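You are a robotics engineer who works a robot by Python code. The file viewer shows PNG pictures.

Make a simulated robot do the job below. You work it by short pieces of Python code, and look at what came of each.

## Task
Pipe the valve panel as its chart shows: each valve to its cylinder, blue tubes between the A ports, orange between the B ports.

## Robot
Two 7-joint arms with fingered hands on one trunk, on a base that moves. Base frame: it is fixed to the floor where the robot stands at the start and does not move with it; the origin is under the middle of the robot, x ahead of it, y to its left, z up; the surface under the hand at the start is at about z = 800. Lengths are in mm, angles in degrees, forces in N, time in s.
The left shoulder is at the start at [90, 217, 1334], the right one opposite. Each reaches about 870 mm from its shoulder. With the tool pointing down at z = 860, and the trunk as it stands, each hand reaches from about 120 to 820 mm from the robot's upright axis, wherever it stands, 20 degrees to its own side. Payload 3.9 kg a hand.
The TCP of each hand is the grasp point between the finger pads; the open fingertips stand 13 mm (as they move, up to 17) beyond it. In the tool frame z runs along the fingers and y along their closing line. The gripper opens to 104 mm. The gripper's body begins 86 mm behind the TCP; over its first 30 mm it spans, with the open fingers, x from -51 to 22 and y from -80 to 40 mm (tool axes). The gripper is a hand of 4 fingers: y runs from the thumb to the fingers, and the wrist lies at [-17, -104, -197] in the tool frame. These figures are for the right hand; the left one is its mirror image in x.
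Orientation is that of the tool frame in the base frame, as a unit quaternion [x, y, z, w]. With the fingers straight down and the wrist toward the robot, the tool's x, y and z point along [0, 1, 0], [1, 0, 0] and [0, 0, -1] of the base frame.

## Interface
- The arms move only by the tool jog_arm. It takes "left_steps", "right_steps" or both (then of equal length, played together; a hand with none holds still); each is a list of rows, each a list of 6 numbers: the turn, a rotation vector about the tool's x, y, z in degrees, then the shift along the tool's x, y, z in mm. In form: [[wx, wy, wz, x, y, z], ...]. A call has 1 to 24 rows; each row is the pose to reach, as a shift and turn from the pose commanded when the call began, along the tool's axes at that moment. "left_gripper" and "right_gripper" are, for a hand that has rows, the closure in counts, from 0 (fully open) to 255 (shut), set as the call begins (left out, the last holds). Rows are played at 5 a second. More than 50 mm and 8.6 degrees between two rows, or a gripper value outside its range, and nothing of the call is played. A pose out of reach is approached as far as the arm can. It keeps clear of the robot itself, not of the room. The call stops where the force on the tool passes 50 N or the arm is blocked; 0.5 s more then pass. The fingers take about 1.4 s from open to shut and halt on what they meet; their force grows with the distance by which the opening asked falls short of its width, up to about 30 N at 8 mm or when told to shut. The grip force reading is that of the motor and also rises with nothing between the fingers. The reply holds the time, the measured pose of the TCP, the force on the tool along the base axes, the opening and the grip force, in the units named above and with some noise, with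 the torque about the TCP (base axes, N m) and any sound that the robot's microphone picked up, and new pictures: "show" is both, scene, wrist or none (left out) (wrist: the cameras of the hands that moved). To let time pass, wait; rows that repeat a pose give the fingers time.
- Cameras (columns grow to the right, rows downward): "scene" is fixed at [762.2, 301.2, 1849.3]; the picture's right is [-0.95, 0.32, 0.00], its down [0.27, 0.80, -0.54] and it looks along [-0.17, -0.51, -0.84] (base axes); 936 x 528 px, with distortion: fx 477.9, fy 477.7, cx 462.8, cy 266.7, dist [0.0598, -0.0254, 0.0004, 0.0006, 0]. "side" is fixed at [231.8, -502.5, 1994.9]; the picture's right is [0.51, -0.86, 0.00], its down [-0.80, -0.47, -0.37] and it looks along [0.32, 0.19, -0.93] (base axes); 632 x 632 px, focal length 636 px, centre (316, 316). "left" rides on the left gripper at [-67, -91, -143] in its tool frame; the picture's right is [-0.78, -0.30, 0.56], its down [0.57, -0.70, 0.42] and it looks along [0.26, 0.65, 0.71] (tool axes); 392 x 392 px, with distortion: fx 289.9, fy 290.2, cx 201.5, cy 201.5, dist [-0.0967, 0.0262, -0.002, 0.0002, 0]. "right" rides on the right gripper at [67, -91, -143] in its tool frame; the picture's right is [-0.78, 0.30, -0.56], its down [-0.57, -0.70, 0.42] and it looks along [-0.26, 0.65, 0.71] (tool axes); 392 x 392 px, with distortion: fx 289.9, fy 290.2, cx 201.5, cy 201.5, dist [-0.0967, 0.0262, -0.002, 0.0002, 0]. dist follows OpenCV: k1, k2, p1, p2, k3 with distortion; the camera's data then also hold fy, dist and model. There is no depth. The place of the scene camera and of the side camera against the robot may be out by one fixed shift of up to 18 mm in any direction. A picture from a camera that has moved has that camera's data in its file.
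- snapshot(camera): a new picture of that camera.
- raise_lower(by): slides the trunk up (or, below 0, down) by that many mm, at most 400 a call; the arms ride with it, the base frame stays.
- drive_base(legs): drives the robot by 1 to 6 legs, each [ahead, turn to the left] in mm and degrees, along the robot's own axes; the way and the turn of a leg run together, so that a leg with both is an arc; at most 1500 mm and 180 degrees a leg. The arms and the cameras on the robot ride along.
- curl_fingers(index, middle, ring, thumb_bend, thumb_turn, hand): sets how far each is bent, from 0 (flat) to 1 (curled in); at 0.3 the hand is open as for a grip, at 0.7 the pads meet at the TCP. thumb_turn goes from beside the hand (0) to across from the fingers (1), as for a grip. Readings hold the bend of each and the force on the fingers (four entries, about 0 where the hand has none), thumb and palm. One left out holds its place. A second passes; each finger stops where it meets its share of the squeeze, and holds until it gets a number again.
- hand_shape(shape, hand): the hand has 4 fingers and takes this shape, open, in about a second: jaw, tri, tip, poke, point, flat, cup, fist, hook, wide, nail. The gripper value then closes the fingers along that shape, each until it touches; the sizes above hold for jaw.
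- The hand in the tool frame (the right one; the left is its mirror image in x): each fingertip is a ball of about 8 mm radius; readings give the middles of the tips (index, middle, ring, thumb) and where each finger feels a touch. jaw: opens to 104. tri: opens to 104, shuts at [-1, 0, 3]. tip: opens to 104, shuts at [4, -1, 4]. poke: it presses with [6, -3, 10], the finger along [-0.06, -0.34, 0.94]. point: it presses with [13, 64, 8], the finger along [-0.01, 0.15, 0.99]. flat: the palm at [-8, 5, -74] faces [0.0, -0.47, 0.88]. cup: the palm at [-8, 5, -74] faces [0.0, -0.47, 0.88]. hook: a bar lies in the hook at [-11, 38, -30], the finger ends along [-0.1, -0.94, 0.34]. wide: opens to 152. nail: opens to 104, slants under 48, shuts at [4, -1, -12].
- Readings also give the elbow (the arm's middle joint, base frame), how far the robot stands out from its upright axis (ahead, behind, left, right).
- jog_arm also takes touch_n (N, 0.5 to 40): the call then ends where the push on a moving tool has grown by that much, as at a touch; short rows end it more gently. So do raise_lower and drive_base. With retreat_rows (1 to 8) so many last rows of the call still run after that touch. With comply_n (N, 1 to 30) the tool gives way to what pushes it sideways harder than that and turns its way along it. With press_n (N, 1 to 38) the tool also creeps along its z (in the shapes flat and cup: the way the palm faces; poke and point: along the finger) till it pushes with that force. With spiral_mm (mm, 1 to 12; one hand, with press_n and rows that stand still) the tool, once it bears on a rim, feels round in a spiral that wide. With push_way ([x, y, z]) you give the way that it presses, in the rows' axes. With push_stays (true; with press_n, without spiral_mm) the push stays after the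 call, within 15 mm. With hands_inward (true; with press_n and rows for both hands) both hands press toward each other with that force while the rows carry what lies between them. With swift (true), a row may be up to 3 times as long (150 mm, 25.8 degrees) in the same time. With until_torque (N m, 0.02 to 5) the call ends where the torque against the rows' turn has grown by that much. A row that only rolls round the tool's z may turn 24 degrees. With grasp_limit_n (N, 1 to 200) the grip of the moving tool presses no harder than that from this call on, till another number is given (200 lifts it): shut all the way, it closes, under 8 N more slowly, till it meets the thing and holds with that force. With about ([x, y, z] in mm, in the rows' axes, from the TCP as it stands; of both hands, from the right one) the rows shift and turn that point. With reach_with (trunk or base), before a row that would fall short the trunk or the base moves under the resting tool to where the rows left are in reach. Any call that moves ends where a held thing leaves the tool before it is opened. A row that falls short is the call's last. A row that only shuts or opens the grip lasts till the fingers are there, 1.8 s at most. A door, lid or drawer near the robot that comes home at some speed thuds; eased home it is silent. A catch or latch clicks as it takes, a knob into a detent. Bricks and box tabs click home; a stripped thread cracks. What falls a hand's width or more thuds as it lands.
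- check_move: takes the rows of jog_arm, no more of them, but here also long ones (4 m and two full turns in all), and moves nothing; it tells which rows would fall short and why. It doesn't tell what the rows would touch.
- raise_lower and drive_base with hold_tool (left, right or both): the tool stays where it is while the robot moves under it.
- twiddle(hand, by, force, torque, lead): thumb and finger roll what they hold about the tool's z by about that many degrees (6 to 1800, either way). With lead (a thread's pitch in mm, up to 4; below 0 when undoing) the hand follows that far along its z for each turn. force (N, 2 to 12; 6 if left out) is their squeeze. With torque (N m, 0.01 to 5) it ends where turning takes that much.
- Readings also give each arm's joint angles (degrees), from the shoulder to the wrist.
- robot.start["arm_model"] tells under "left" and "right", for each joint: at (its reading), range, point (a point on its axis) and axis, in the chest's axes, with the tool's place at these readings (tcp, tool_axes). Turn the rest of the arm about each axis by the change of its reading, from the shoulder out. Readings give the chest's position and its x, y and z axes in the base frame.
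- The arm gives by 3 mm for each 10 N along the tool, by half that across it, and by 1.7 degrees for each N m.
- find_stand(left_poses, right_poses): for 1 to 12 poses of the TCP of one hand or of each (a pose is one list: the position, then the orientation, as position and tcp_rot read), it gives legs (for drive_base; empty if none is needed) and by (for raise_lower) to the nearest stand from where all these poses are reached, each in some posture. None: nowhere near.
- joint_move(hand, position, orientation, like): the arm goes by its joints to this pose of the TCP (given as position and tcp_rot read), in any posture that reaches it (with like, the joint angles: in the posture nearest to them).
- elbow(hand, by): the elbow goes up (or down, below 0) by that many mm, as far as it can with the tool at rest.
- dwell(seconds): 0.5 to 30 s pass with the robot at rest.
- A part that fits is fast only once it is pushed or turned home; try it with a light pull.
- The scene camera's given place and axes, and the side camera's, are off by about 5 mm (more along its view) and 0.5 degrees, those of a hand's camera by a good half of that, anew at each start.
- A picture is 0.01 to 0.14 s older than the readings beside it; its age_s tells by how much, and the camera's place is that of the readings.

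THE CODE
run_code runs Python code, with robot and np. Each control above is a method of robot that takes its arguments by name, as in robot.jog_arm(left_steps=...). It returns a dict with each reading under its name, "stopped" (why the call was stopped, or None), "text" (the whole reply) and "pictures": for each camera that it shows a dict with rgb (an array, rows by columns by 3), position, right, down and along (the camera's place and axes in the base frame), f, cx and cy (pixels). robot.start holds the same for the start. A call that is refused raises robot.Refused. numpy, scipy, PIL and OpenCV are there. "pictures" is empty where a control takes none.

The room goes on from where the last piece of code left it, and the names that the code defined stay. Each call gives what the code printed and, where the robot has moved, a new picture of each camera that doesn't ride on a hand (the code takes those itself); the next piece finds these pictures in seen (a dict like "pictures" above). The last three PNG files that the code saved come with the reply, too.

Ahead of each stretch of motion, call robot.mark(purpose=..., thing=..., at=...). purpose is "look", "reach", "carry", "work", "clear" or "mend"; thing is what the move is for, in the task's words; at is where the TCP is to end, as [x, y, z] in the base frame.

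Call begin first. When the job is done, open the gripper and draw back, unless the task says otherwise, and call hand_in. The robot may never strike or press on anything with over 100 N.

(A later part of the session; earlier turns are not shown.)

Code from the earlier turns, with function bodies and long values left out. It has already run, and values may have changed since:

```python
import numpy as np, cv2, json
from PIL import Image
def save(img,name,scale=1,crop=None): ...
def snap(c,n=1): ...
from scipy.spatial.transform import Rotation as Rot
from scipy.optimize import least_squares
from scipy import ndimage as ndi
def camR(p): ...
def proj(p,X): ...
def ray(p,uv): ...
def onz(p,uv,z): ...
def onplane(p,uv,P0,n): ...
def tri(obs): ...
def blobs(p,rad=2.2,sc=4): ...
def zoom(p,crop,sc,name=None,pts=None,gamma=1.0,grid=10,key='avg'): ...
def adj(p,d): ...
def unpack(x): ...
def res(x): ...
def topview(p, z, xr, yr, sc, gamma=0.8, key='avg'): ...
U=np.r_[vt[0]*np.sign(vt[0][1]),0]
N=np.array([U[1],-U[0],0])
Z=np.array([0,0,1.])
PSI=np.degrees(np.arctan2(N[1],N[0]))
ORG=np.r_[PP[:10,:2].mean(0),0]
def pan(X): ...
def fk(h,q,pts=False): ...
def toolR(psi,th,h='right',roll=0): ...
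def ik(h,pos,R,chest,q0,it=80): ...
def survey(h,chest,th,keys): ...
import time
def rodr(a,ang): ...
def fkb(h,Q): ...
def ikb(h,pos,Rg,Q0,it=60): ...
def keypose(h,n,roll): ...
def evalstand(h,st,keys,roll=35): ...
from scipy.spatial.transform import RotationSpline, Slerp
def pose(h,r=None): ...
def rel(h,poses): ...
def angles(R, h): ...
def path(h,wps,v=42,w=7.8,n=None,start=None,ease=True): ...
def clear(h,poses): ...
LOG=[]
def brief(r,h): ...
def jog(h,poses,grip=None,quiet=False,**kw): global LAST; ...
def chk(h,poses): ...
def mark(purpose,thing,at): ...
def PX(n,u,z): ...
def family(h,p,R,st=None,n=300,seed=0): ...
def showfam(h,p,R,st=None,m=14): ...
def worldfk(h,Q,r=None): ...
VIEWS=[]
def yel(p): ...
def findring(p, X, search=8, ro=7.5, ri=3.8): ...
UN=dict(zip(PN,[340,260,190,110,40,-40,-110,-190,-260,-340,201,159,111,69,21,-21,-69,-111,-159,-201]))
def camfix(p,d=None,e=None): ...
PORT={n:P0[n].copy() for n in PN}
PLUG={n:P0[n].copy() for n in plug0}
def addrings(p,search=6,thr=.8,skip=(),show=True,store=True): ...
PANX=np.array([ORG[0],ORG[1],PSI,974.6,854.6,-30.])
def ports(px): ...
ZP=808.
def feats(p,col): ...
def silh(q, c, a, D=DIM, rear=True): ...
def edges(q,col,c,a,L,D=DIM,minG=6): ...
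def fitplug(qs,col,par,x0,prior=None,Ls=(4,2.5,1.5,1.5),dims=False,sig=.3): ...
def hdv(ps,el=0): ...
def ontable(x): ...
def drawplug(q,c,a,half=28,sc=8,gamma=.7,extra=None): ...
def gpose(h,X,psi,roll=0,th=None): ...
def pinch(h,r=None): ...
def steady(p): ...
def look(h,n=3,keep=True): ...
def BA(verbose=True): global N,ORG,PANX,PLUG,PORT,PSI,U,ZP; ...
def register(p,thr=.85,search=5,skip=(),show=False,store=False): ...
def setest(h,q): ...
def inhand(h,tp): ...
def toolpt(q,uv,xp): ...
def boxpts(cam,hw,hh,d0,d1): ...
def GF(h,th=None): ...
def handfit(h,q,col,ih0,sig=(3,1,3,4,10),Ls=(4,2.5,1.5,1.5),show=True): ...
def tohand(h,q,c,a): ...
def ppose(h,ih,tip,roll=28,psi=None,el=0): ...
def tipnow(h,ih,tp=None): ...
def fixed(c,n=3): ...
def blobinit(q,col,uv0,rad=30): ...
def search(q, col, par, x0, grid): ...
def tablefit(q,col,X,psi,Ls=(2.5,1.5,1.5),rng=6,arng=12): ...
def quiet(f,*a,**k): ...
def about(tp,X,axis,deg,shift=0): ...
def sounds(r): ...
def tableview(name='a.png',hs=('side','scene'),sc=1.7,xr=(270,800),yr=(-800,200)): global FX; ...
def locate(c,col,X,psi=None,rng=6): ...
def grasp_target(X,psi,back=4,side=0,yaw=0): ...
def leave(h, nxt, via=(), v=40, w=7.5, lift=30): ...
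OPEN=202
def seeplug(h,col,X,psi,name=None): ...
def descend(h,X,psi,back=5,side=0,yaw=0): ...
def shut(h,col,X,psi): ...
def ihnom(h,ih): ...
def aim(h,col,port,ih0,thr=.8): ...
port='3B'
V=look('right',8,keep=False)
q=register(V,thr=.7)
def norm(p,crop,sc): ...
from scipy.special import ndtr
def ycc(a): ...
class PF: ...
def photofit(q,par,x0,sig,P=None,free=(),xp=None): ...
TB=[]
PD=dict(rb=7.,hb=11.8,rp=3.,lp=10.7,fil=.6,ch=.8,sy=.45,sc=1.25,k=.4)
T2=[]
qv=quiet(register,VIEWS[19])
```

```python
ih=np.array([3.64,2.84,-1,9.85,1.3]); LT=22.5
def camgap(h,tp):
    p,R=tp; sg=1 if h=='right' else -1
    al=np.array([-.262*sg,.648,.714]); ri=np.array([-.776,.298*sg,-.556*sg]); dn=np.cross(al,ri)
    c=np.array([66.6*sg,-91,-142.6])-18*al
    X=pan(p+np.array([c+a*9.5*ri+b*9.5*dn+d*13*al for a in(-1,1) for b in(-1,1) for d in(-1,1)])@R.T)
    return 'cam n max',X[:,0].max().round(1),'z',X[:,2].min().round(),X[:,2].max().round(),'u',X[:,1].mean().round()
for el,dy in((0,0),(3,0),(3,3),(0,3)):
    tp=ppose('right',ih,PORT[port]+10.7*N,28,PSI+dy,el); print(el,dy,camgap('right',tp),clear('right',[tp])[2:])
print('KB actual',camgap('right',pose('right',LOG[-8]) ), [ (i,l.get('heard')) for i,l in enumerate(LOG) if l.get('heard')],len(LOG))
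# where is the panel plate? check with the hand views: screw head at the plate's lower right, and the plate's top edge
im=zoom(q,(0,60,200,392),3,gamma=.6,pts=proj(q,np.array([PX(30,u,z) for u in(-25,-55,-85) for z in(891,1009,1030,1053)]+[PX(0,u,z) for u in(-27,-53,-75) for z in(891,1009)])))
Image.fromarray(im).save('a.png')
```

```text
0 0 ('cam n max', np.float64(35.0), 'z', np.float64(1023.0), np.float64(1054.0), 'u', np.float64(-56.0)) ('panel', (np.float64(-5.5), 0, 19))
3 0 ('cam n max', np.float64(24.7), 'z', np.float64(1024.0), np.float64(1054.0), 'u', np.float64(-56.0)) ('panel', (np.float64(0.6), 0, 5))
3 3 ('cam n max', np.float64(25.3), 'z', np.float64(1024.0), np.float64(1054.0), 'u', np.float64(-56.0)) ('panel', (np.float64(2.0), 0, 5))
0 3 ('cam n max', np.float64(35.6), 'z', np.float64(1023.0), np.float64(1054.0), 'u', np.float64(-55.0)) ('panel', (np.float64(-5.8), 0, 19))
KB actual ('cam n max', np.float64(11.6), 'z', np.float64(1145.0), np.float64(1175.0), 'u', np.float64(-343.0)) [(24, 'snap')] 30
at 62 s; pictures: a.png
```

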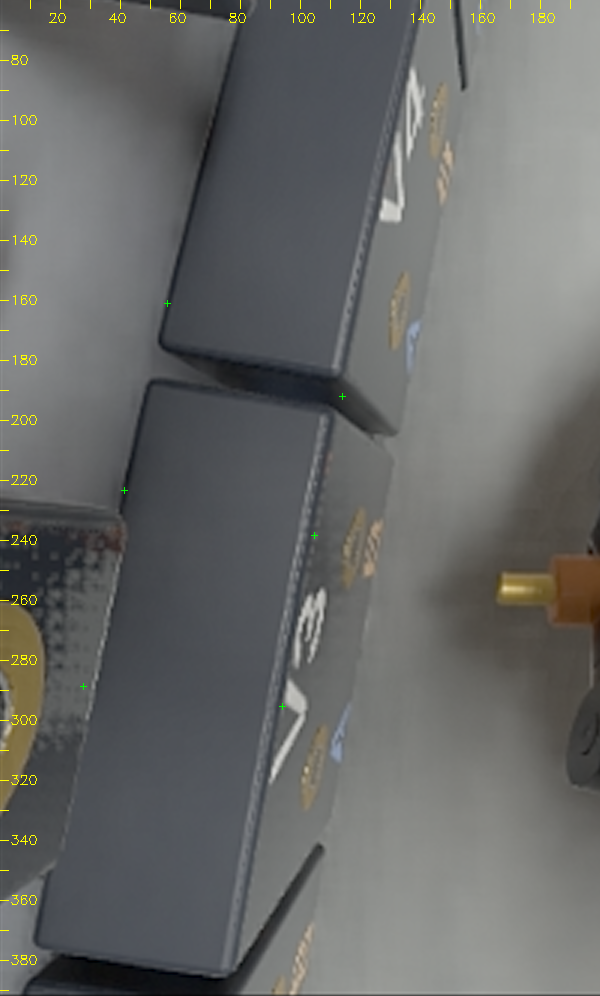

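```python
def gapnow(h,col,port,ih):
    # depth of the pin from the readings, and a picture
    V=look(h,2); q=camfix(V); q['tp']=V['tcp']; setest(h,q)
    t_,a_=tipnow(h,ih); d=(pan(t_)-pan(PORT[port]))[0]; print('  tip rel port (if no slip)',d.round(1))
    u0=proj(q,pinch(h))[0]
    x0=int(u0[0])-(70 if h=='right' else 40); y0=int(u0[1])-45
    return d,zoom(q,(x0,y0,x0+110,y0+90),6,gamma=.55,pts=proj(q,np.array([PORT[port]-k*N for k in(0,10,23.5)])))
def approach(h,port,ih,el=0,roll=28,what=''):
    t_,a_=tipnow(h,ih); d0=(t_-PORT[port])@N
    ds=[d for d in(-24,-19,-14,-9.5,-6,-3.5,-1.6,0,1.5,3,4.5,6,7.5) if d>d0+2.5]
    R0=pose(h)[1]; w=[]
    for i,d in enumerate(ds):
        p,R=ppose(h,ih,PORT[port]+d*N,roll,PSI,el); f=min(1,(i+1)/3)
        Ri=Slerp([0,1],Rot.from_matrix([R0,R]))(f).as_matrix(); c,a=inhand(h,(np.zeros(3),Ri))(ih)
        tipw=PORT[port]+d*N+(1-f)*((t_-PORT[port])-d0*N)
        w.append((tipw-(c+LT*a),Ri))
    mark('work',what,ppose(h,ih,PORT[port]+10.7*N,roll,PSI,el)[0])
    return jog(h,w,touch_n=3.5)
r=approach('right',port,ih,el=4,what='orange tube plug into V3 B')
d,im=gapnow('right','o',port,ih); Image.fromarray(im).save('a.png')
```

```text
t=65.1 stop=stopped in row 13 (right hand): the force on the tool changed by as much as was asked; the commanded pose now lies on the row's line, as far along as the tool got right pos=[ 690.2 -341.9  841.2] pan=[-23.4 -50.2 841.2] F=[0.1, -1.3, 0.9] T=[0.06, -0.01, -0.03] w=4.1 gf=18.5 ff=[17.8, 0.0, 0.1, 0.1, 17.1, 0.0]
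   tips [7.9, 8.4, -12.3] [-1.6, -13.6, -13.0] q [38.9, 32.4, -30.2, 64.1, 30.7, -86.0, 150.4] chest z 1240.9
   extra {'right_touch': [[4.4, 3.2, -9.5], None, None, [1.7, -7.6, -11.3]], "right joints allow a turn about the tool's z of": [40.0, -190.0], 'stopped in row 13 (right hand)': "the force on the tool changed by as much as was asked; the commanded pose now lies on the row's line, as far along as the tool got"}
  tip rel port (if no slip) [ 2.3 -1.7  0.1]
at 65 s; pictures: scene, side, a.png
```

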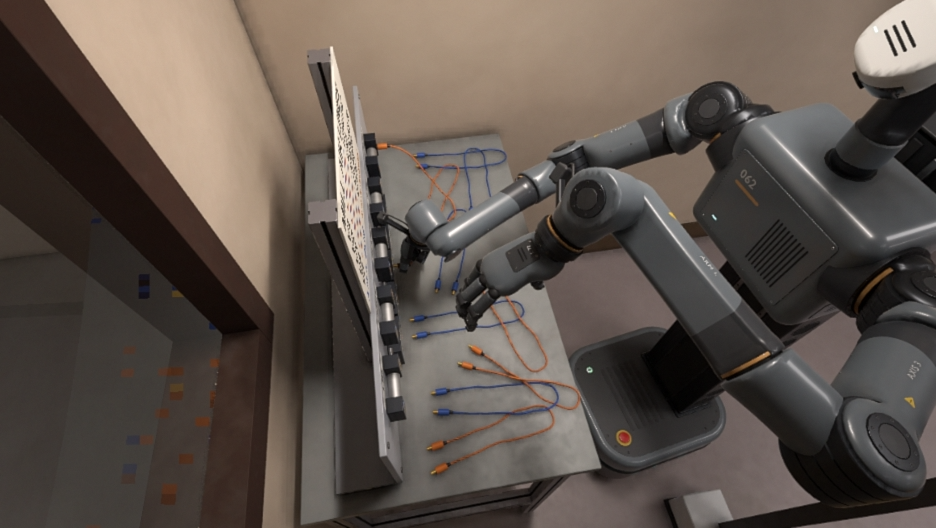

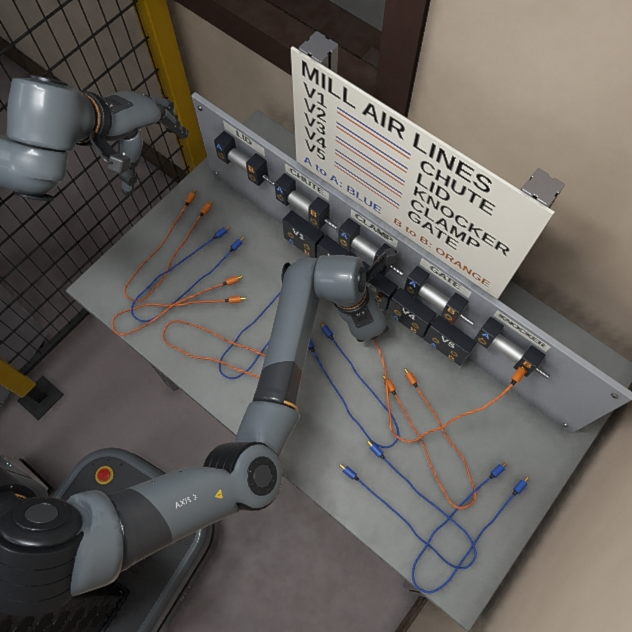

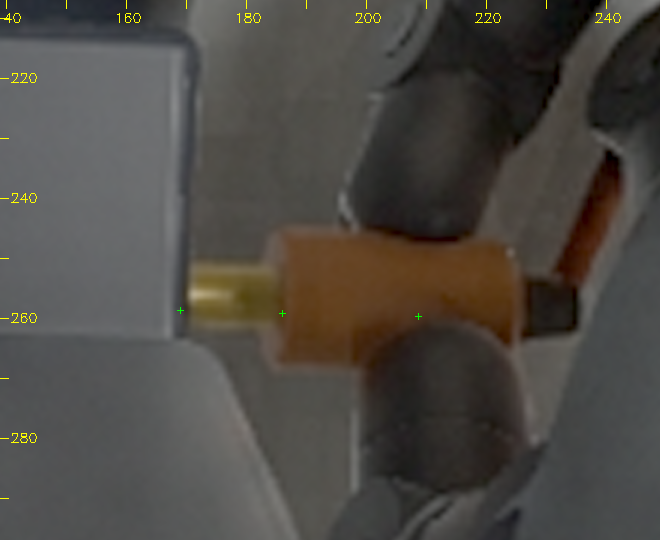

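```python
def rect(q,z,nr,ur,sc=4):
    ns=np.arange(nr[0],nr[1],1/sc); us=np.arange(ur[0],ur[1],1/sc); Ng,Ug=np.meshgrid(ns,us,indexing='ij')
    X=ORG+Ng.reshape(-1,1)*N+Ug.reshape(-1,1)*U+z*Z
    uv=proj(q,X).reshape(*Ng.shape,2).astype(np.float32)
    return cv2.remap(q['avg'],uv[...,0],uv[...,1],cv2.INTER_CUBIC),ns,us
def rshow(q,z,nr,ur,sc=5,g=.6):
    im,ns,us=rect(q,z,nr,ur,sc); im=(255*(np.clip(im,0,255)/255)**g).astype(np.uint8)[::-1,::-1].copy()
    for u in range(int(ur[0]//10+1)*10,int(ur[1]),10):
        c=int((ur[1]-u)*sc); cv2.line(im,(c,0),(c,10),(255,255,0),1); cv2.putText(im,str(u),(c-14,22),0,.4,(255,255,0),1)
    for n in range(int(nr[0]//10+1)*10,int(nr[1]),10):
        r_=int((nr[1]-n)*sc); cv2.line(im,(0,r_),(10,r_),(255,255,0),1); cv2.putText(im,str(n),(12,r_+4),0,.4,(255,255,0),1)
    return im
qref=q; qc=camfix(VIEWS[-1])
zt=PORT['3B'][2]+34
Image.fromarray(np.vstack([rshow(k,zt,(-15,40),(-130,20),8) for k in(quiet(register,VIEWS[6]),qref,qc)])).save('a.png')
```

```text
at 65 s; pictures: a.png
```

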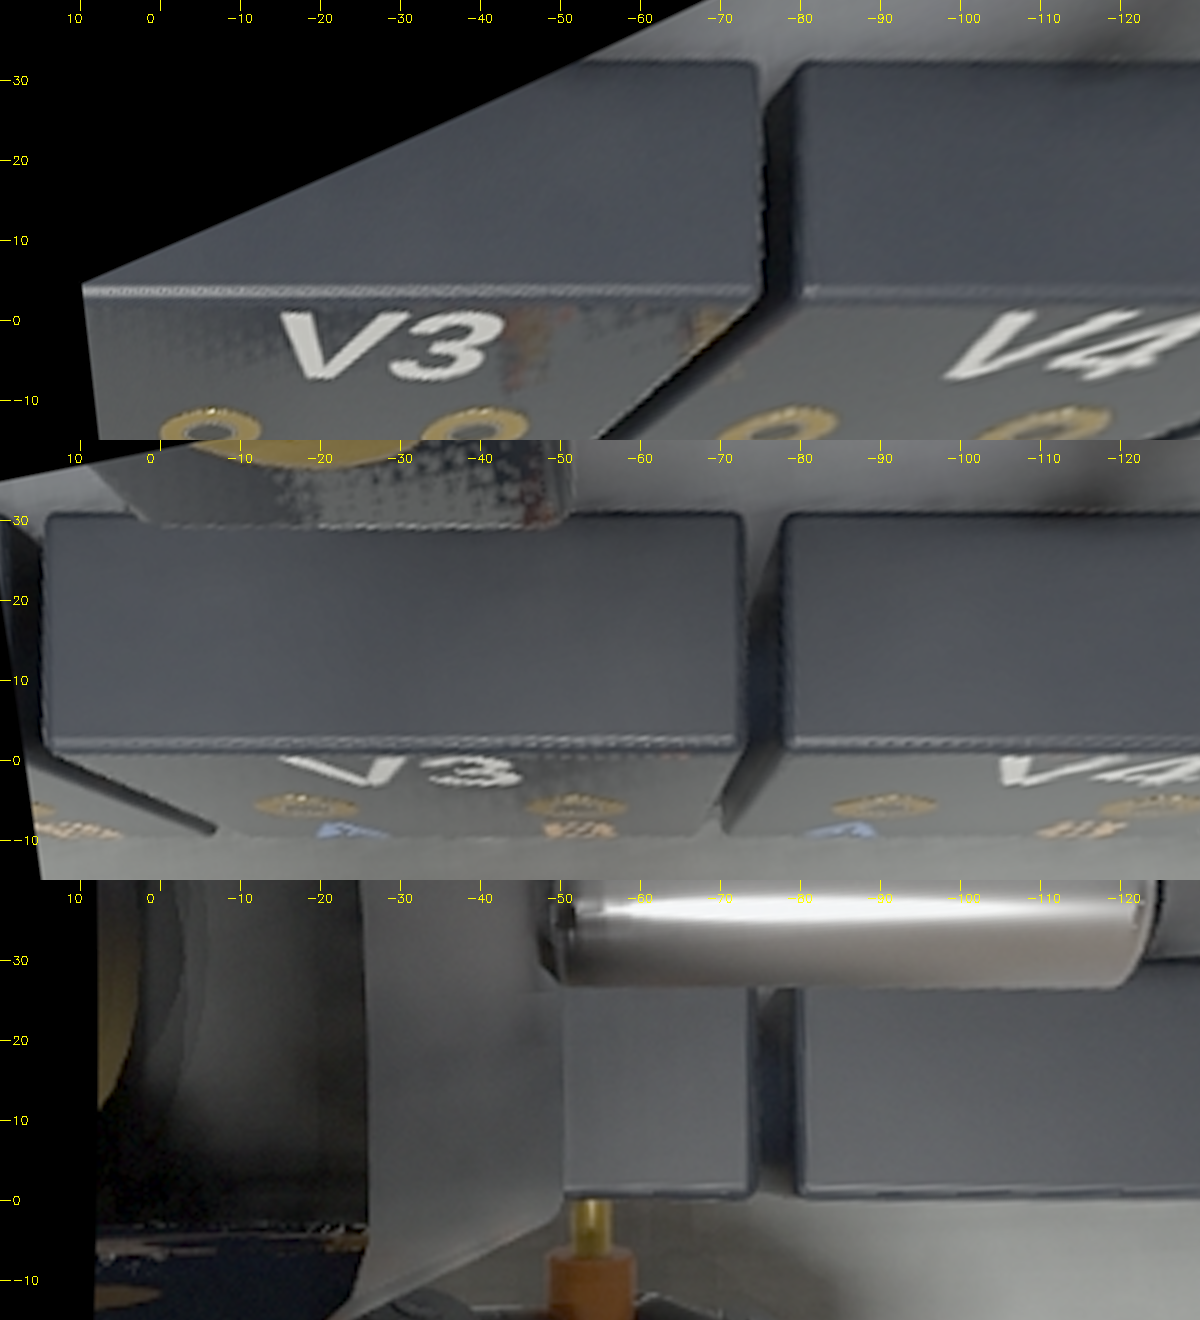

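```python
def fpan(r,h):
    F=np.array(r.get(h+'_mean force',r[h+'_ft_force'])); return np.array([F@N,F@U,F[2]]).round(1)
p,R=pose('right')
r=jog('right',[(p+d*N,R) for d in(1.3,2.6,3.8,3.8,3.8)],touch_n=9); print('F n,u,z',fpan(r,'right'))
d,im=gapnow('right','o',port,ih); Image.fromarray(im).save('a.png')
```

```text
t=66.3 stop=None right pos=[ 691.5 -341.8  839.4] pan=[-22.1 -49.9 839.4] F=[-5.8, -0.4, -0.5] T=[0.03, -0.05, -0.03] w=3.6 gf=26.1 ff=[24.3, 0.0, 0.1, 0.0, 23.0, 0.0]
   tips [8.2, 7.6, -10.3] [-2.7, -12.3, -14.5] q [39.6, 32.0, -30.3, 62.6, 31.0, -85.7, 150.1] chest z 1240.9
   extra {'left_mean force': [0.18, 0.06, 0.42], 'right_mean force': [-4.88, -0.82, -0.71], 'right_touch': [[4.8, 3.6, -9.1], None, None, [-0.4, -6.5, -11.0]], "right joints allow a turn about the tool's z of": [40.0, -190.0]}
F n,u,z [-4.7 -1.6 -0.7]
  tip rel port (if no slip) [ 3.9 -2.1 -1.4]
at 66 s; pictures: scene, side, a.png
```

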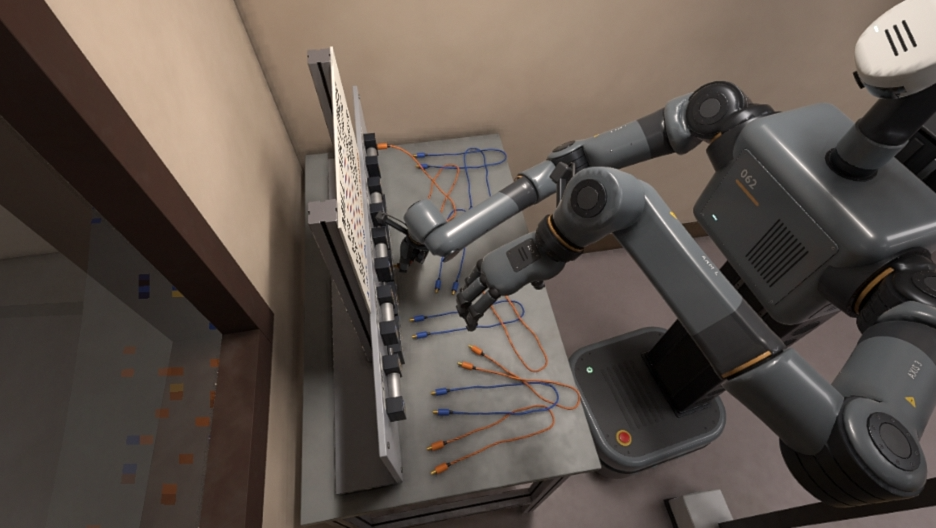

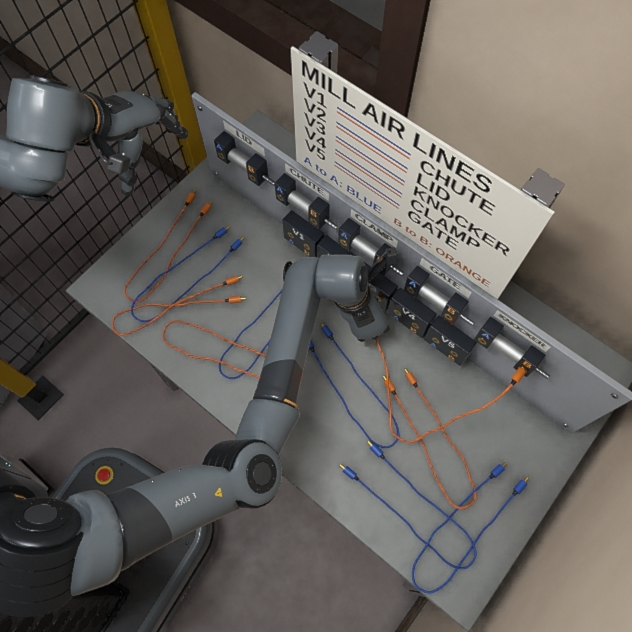

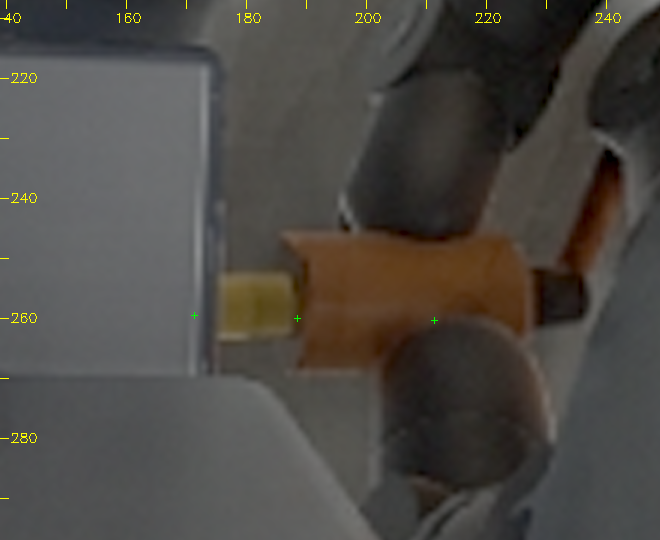

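```python
def photofit(q,par,x0,sig,P=None,free=(),xp=None,smax=99):
    P=dict(P or PD); x0=np.array(x0,float); pf=PF(q,*par(x0)); n=len(x0); xp=x0 if xp is None else np.array(xp,float)
    pf.m&=pf.S0<smax
    def f(x):
        P.update(zip(free,x[n:])); return np.r_[pf.res(*par(x[:n]),P)/8,(x[:n]-xp)/np.array(sig)]
    s=least_squares(f,np.r_[x0,[P[k] for k in free]],loss='soft_l1',x_scale=np.r_[[.1]*n,[.1]*len(free)],max_nfev=40)
    f(s.x); return s.x,pf,P,float(np.sqrt(np.mean((s.fun[:-n]*8)**2)))
V=look('right',6,keep=False); qc=camfix(V); qc['tp']=V['tcp']
for i0 in([1.5,3,-1,14,4],[1.5,3,-1,12,0]):
    x,pf,P,rms=photofit(qc,inhand('right',qc['tp']),i0,[5,5,.05,30,30],smax=18); t_,a_=tipnow('right',x,qc['tp']); print(x.round(2),round(rms,1),'axis',np.degrees([a_@U,a_@Z]).round(1),(pan(t_)-pan(PORT[port])).round(1))
print(camgap('right',qc['tp']))
Image.fromarray(np.hstack([norm(V,(165,232,245,286),12)])).save('a.png')
sc_=fixed('scene',5); u0=proj(sc_,PORT[port])[0].astype(int); zoom(sc_,(u0[0]-20,u0[1]-50,u0[0]+40,u0[1]+20),12,'b.png',gamma=.6,pts=proj(sc_,np.array([PORT[port]-k*N for k in(0,10,20,30)])));
```

```text
[ 1.6   2.81 -1.   14.72  3.99] 2.5 axis [2.8 8.6] [[ 1.9 -1.   0.7]]
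[ 1.58  2.83 -1.   14.44  3.62] 2.6 axis [2.7 8.2] [[ 1.9 -1.1  0.5]]
('cam n max', np.float64(14.7), 'z', np.float64(1023.0), np.float64(1053.0), 'u', np.float64(-58.0))
at 66 s; pictures: a.png, b.png
```

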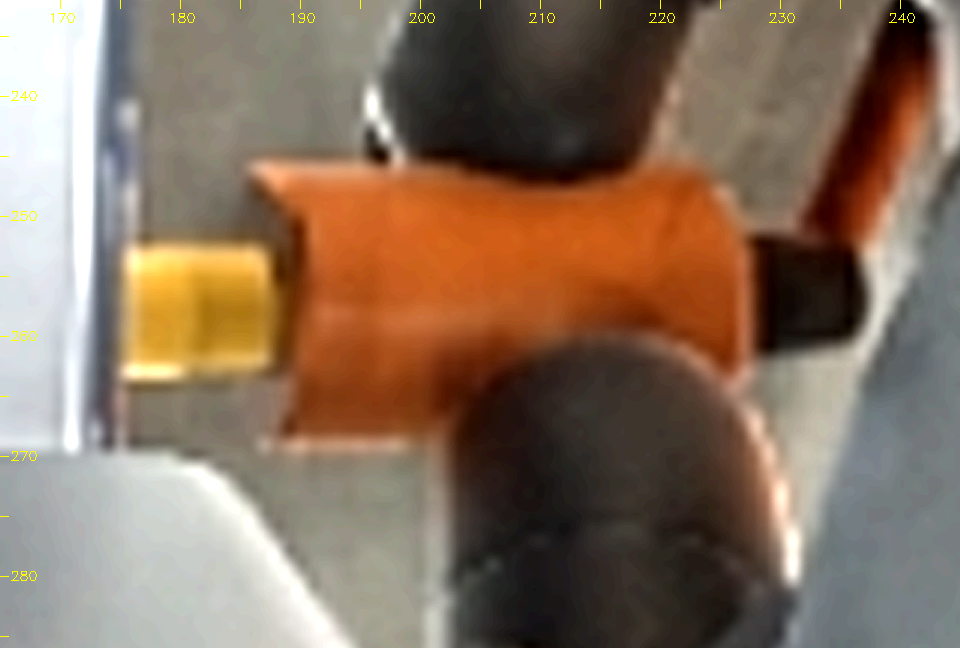

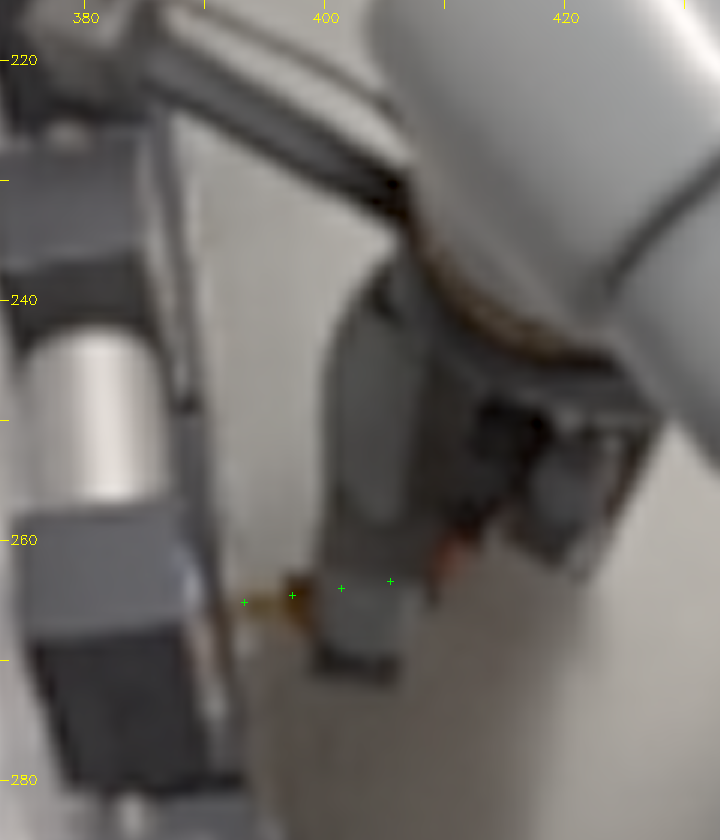

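```python
tp=pose('right'); Fu=(tp[1]@GF('right'))[:,2]
w=[about(tp,PORT[port]+1.5*N,Z,-6*f,f*(4.5*Fu+.5*N)) for f in(.25,.5,.75,1,1,1)]
chk('right',w)
r=jog('right',w); print('F n,u,z',fpan(r,'right'))
V=look('right',6,keep=False); qc=camfix(V); qc['tp']=V['tcp']; setest('right',qc)
x,pf,P,rms=photofit(qc,inhand('right',qc['tp']),[1.6,3,-2.5,13,-2],[5,5,.05,30,30],smax=17); t_,a_=tipnow('right',x,qc['tp']); print(x.round(2),round(rms,1),'axis',np.degrees([a_@U,a_@Z]).round(1),(pan(t_)-pan(PORT[port])).round(1))
print(camgap('right',qc['tp']))
Image.fromarray(np.hstack([norm(V,(160,222,250,292),11)])).save('a.png')
```

```text
check: every row is in reach
right fingertips at the last pose, as now bent (base frame): [[691.0, -355.0, 853.0], [660.0, -345.0, 892.0], [645.0, -331.0, 894.0], [693.0, -334.0, 863.0]] ('table', (np.float64(34.2), 0, 1), 'panel', (np.float64(4.6), 3, 5))
t=67.6 stop=None right pos=[ 695.2 -340.3  843.8] pan=[-18.7 -47.8 843.8] F=[-3.7, 0.7, -3.2] T=[-0.03, 0.06, -0.02] w=3.0 gf=26.2 ff=[25.0, 0.0, 0.1, 0.0, 25.9, 0.0]
   tips [8.2, 7.6, -10.3] [-2.7, -12.3, -14.5] q [40.7, 30.6, -29.6, 61.2, 29.9, -87.7, 155.5] chest z 1241.5
   extra {'left_mean force': [-0.13, -0.18, 0.34], 'right_mean force': [-3.67, -0.94, -3.31], 'right_touch': [[4.7, 4.6, -10.2], None, None, [-0.1, -7.1, -9.4]], "right joints allow a turn about the tool's z of": [50.0, -210.0]}
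F n,u,z [-3.5 -1.5 -3.3]
[ 1.66  2.55 -2.5  11.56 -5.53] 2.0 axis [-1.5 -1.5] [[ 4.9  0.1 -1.6]]
('cam n max', np.float64(17.5), 'z', np.float64(1026.0), np.float64(1056.0), 'u', np.float64(-58.0))
at 68 s; pictures: scene, side, a.png
```

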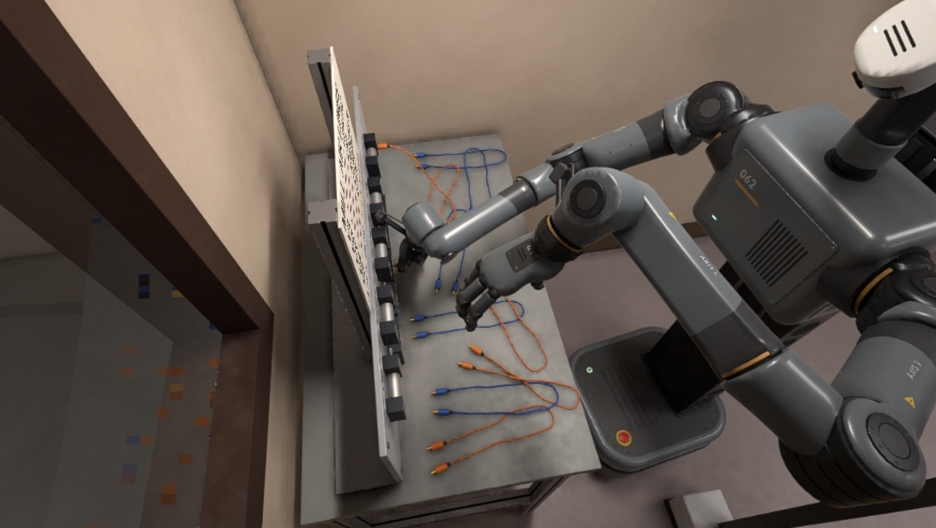

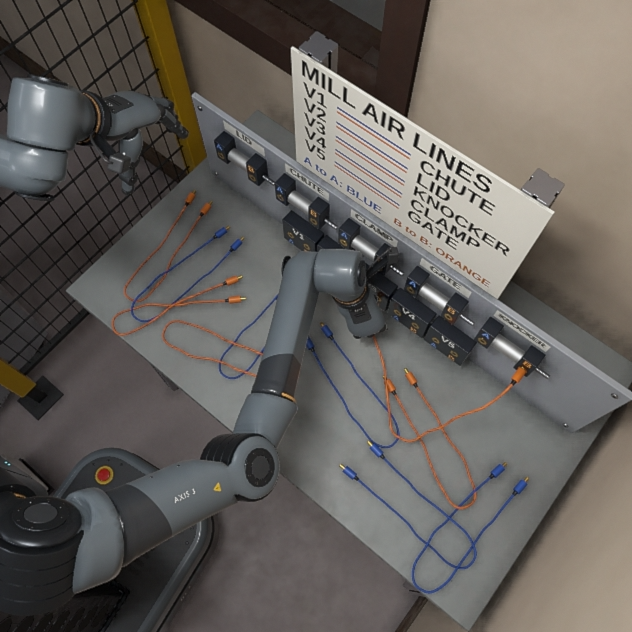

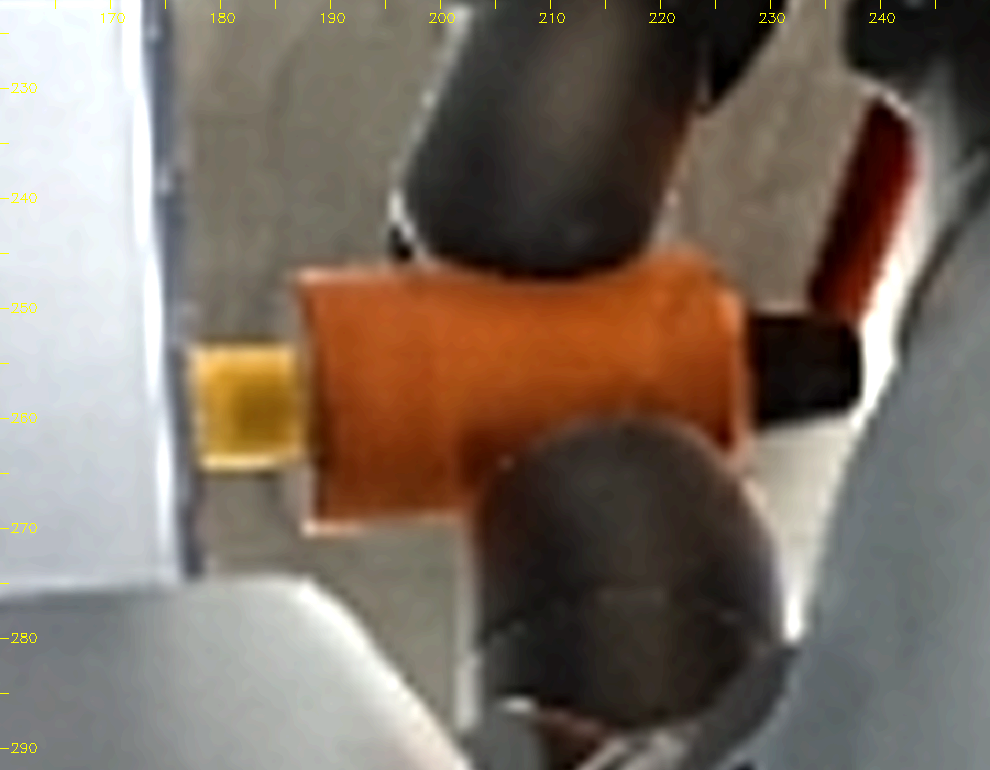

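```python
p,R=pose('right')
w=[(p+d*N-Z*min(1.3,d/2),R) for d in(1.5,3,4.5,6,7.5,9,10.5,12,13.5,15,16.5)]
r=jog('right',w,touch_n=16); print('F n,u,z',fpan(r,'right'),sounds(r))
V=look('right',3,keep=False); qc=camfix(V); qc['tp']=V['tcp']; setest('right',qc)
print(camgap('right',qc['tp']))
Image.fromarray(np.hstack([norm(V,(150,212,260,302),8)])).save('a.png')
```

```text
t=70.1 stop=stopped in row 10 (right hand): the force on the tool changed by as much as was asked; the commanded pose now lies on the row's line, as far along as the tool got right pos=[ 699.9 -343.7  843. ] pan=[-13.6 -50.5 843. ] F=[-6.2, -0.3, 2.6] T=[-0.03, -0.01, -0.05] w=2.7 gf=25.9 ff=[27.8, 0.0, 0.0, 0.0, 29.6, 0.0]
   tips [8.2, 7.6, -10.3] [-6.3, -10.5, -15.4] q [42.3, 29.8, -29.8, 57.7, 29.9, -86.6, 154.7] chest z 1239.6
   extra {'right_touch': [[4.8, 3.5, -10.4], None, None, [-2.8, -4.7, -11.8]], "right joints allow a turn about the tool's z of": [30.0, -200.0], 'stopped in row 10 (right hand)': "the force on the tool changed by as much as was asked; the commanded pose now lies on the row's line, as far along as the tool got"}
F n,u,z [-6.1 -1.2  2.6] []
('cam n max', np.float64(23.0), 'z', np.float64(1025.0), np.float64(1055.0), 'u', np.float64(-60.0))
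at 70 s; pictures: scene, side, a.png
```

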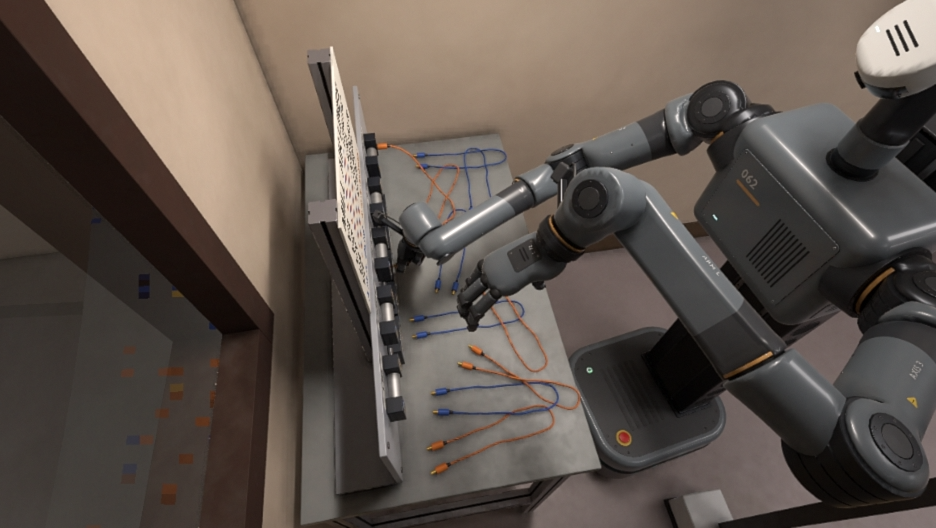

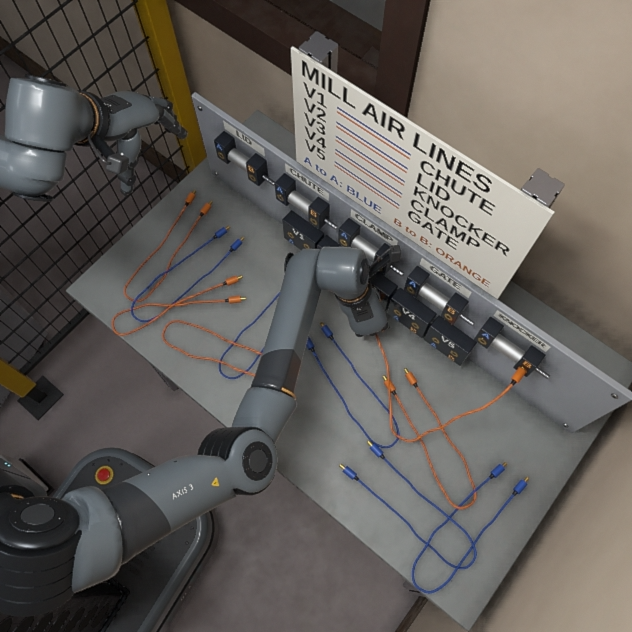

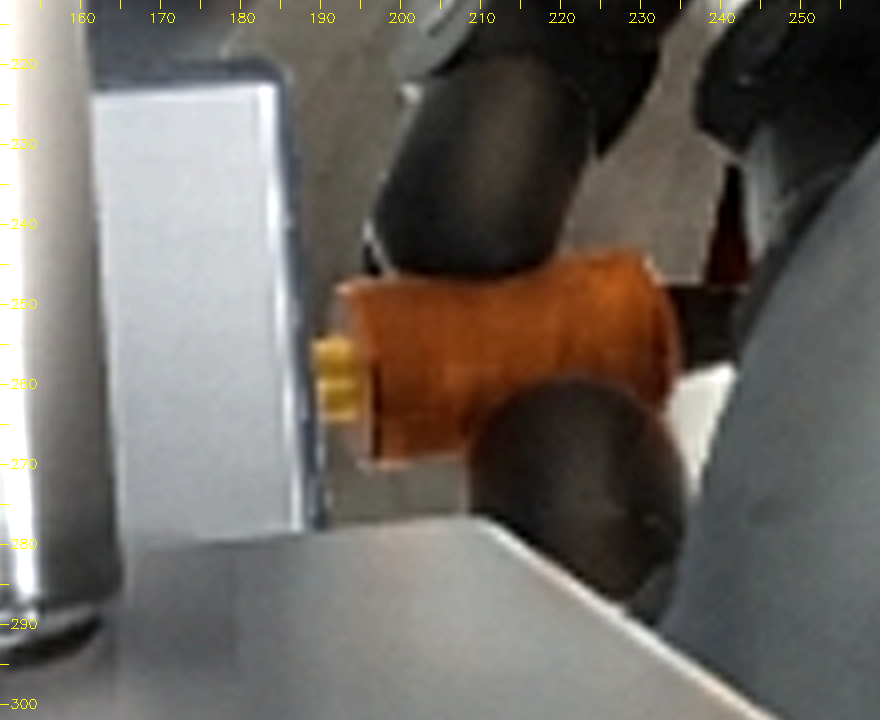

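```python
p,R=pose('right')
mark('mend','orange tube plug in V3 B',p-8*N)
r=jog('right',[(p-1.5*N+.5*Z+.5*U,R),(p-2.5*N+.8*Z+1*U,R)],quiet=True)
p,R=pose('right')
r=jog('right',[(p,R)]*4,grip=OPEN); print('F n,u,z',fpan(r,'right'),sounds(r))
V=look('right',4,keep=False); qc=camfix(V); qc['tp']=V['tcp']; setest('right',qc)
Image.fromarray(np.hstack([norm(V,(150,212,260,302),8)])).save('a.png')
```

```text
t=72.5 stop=None right pos=[ 698.1 -340.4  842.8] pan=[-15.8 -47.5 842.8] F=[-3.7, 1.3, 0.1] T=[-0.08, -0.12, 0.12] w=22.3 gf=0.1 ff=[0.1, 1.1, 0.0, 0.0, 3.9, 0.0]
   tips [9.1, 17.5, -11.7] [-0.4, -20.2, -12.8] q [41.9, 29.8, -29.7, 58.7, 29.7, -86.9, 154.8] chest z 1240.8
   extra {'left_mean force': [-0.01, -0.2, -0.01], 'right_mean force': [-3.0, -0.47, 0.06], 'right_touch': [None, [-12.7, 9.4, -21.4], None, [5.3, -44.7, -13.7]], "right joints allow a turn about the tool's z of": [40.0, -200.0]}
F n,u,z [-2.9 -0.9  0.1] []
at 73 s; pictures: scene, side, a.png
```

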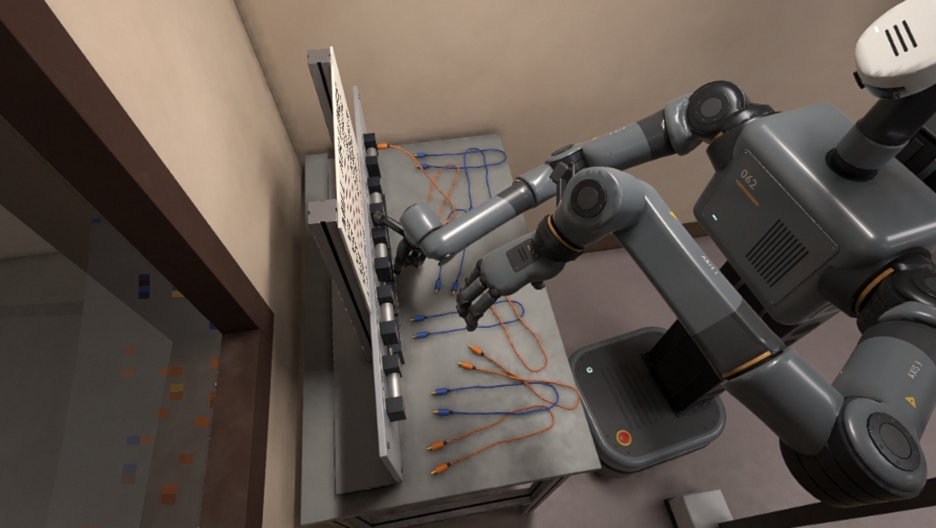

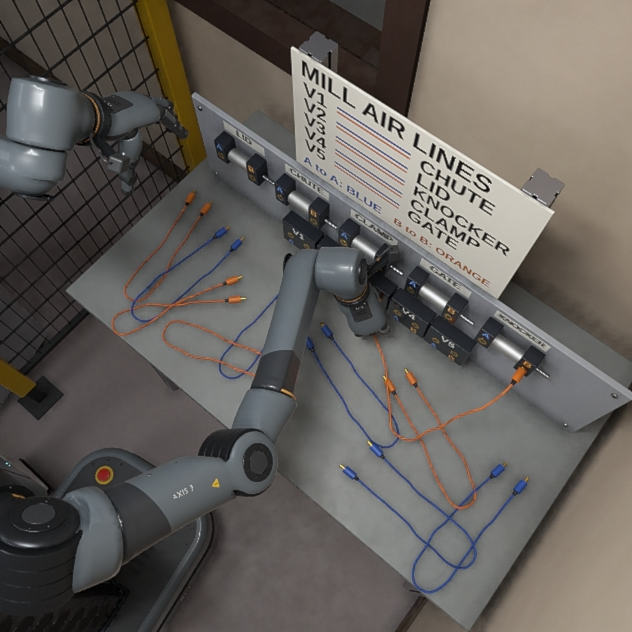

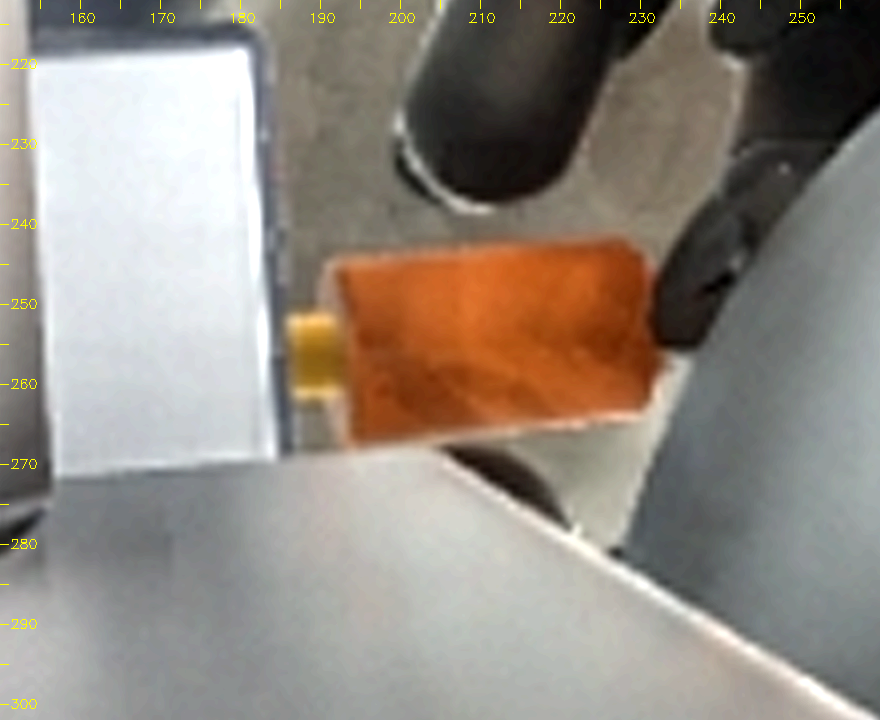

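```python
def topoff(qc,port):
    # sideways and forward error of a view, from the gap between valve blocks or the sides of a cylinder head
    zt=PORT[port][2]+(32.5 if port[0].isdigit() else 34); u0=UN[port]+(PANX[5] if port[0].isdigit() else 0)
    return rshow(qc,zt,(-45,36),(u0-45,u0+45),7)
ihg=np.array([6,2.2,0,2,-6.])
tg=ppose('right',ihg,PORT[port]+5*N+1.0*U*0)
p,R=pose('right'); print((pan(tg[0])-pan(p)).round(1),np.degrees(Rot.from_matrix(tg[1]@R.T).as_rotvec()).round(1))
w=path('right',[(p-4*N,R),tg],v=5,w=4); print(len(w))
r=jog('right',w); print('F n,u,z',fpan(r,'right'),sounds(r))
V=look('right',4,keep=False); qc=camfix(V); qc['tp']=V['tcp']; setest('right',qc)
x,pf,P,rms=photofit(qc,inhand('right',qc['tp']),[6,2.2,0,2,-6],[5,5,.05,30,30],smax=16); t_,a_=tipnow('right',x,qc['tp']); print(x.round(2),round(rms,1),'axis',np.degrees([a_@U,a_@Z]).round(1),(pan(t_)-pan(PORT[port])).round(1))
print(camgap('right',qc['tp']))
Image.fromarray(np.hstack([norm(V,(150,212,260,302),8)])).save('a.png'); Image.fromarray(topoff(qc,port)).save('b.png')
```

```text
[[-6.1  0.6 -0.5]] [-1.4 -6.2  9.6]
5
t=74.0 stop=None right pos=[ 693.3 -341.9  842. ] pan=[-20.4 -49.7 842. ] F=[0.0, 0.5, 0.4] T=[0.04, -0.03, -0.01] w=21.9 gf=0.0 ff=[0.0, 0.0, 0.0, 0.1, 0.0, 0.0]
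   tips [9.1, 17.5, -11.7] [0.6, -19.4, -13.1] q [34.2, 33.7, -29.3, 69.8, 27.0, -80.8, 149.8] chest z 1240.6
   extra {"right joints allow a turn about the tool's z of": [60.0, -100.0]}
F n,u,z [-0.1  0.5  0.4] []
[ 4.1   0.58  0.    5.82 -4.84] 4.0 axis [2.9 2.7] [[ 4.2 -1.9  0. ]]
('cam n max', np.float64(-5.8), 'z', np.float64(1027.0), np.float64(1055.0), 'u', np.float64(-55.0))
at 74 s; pictures: scene, side, a.png, b.png
```

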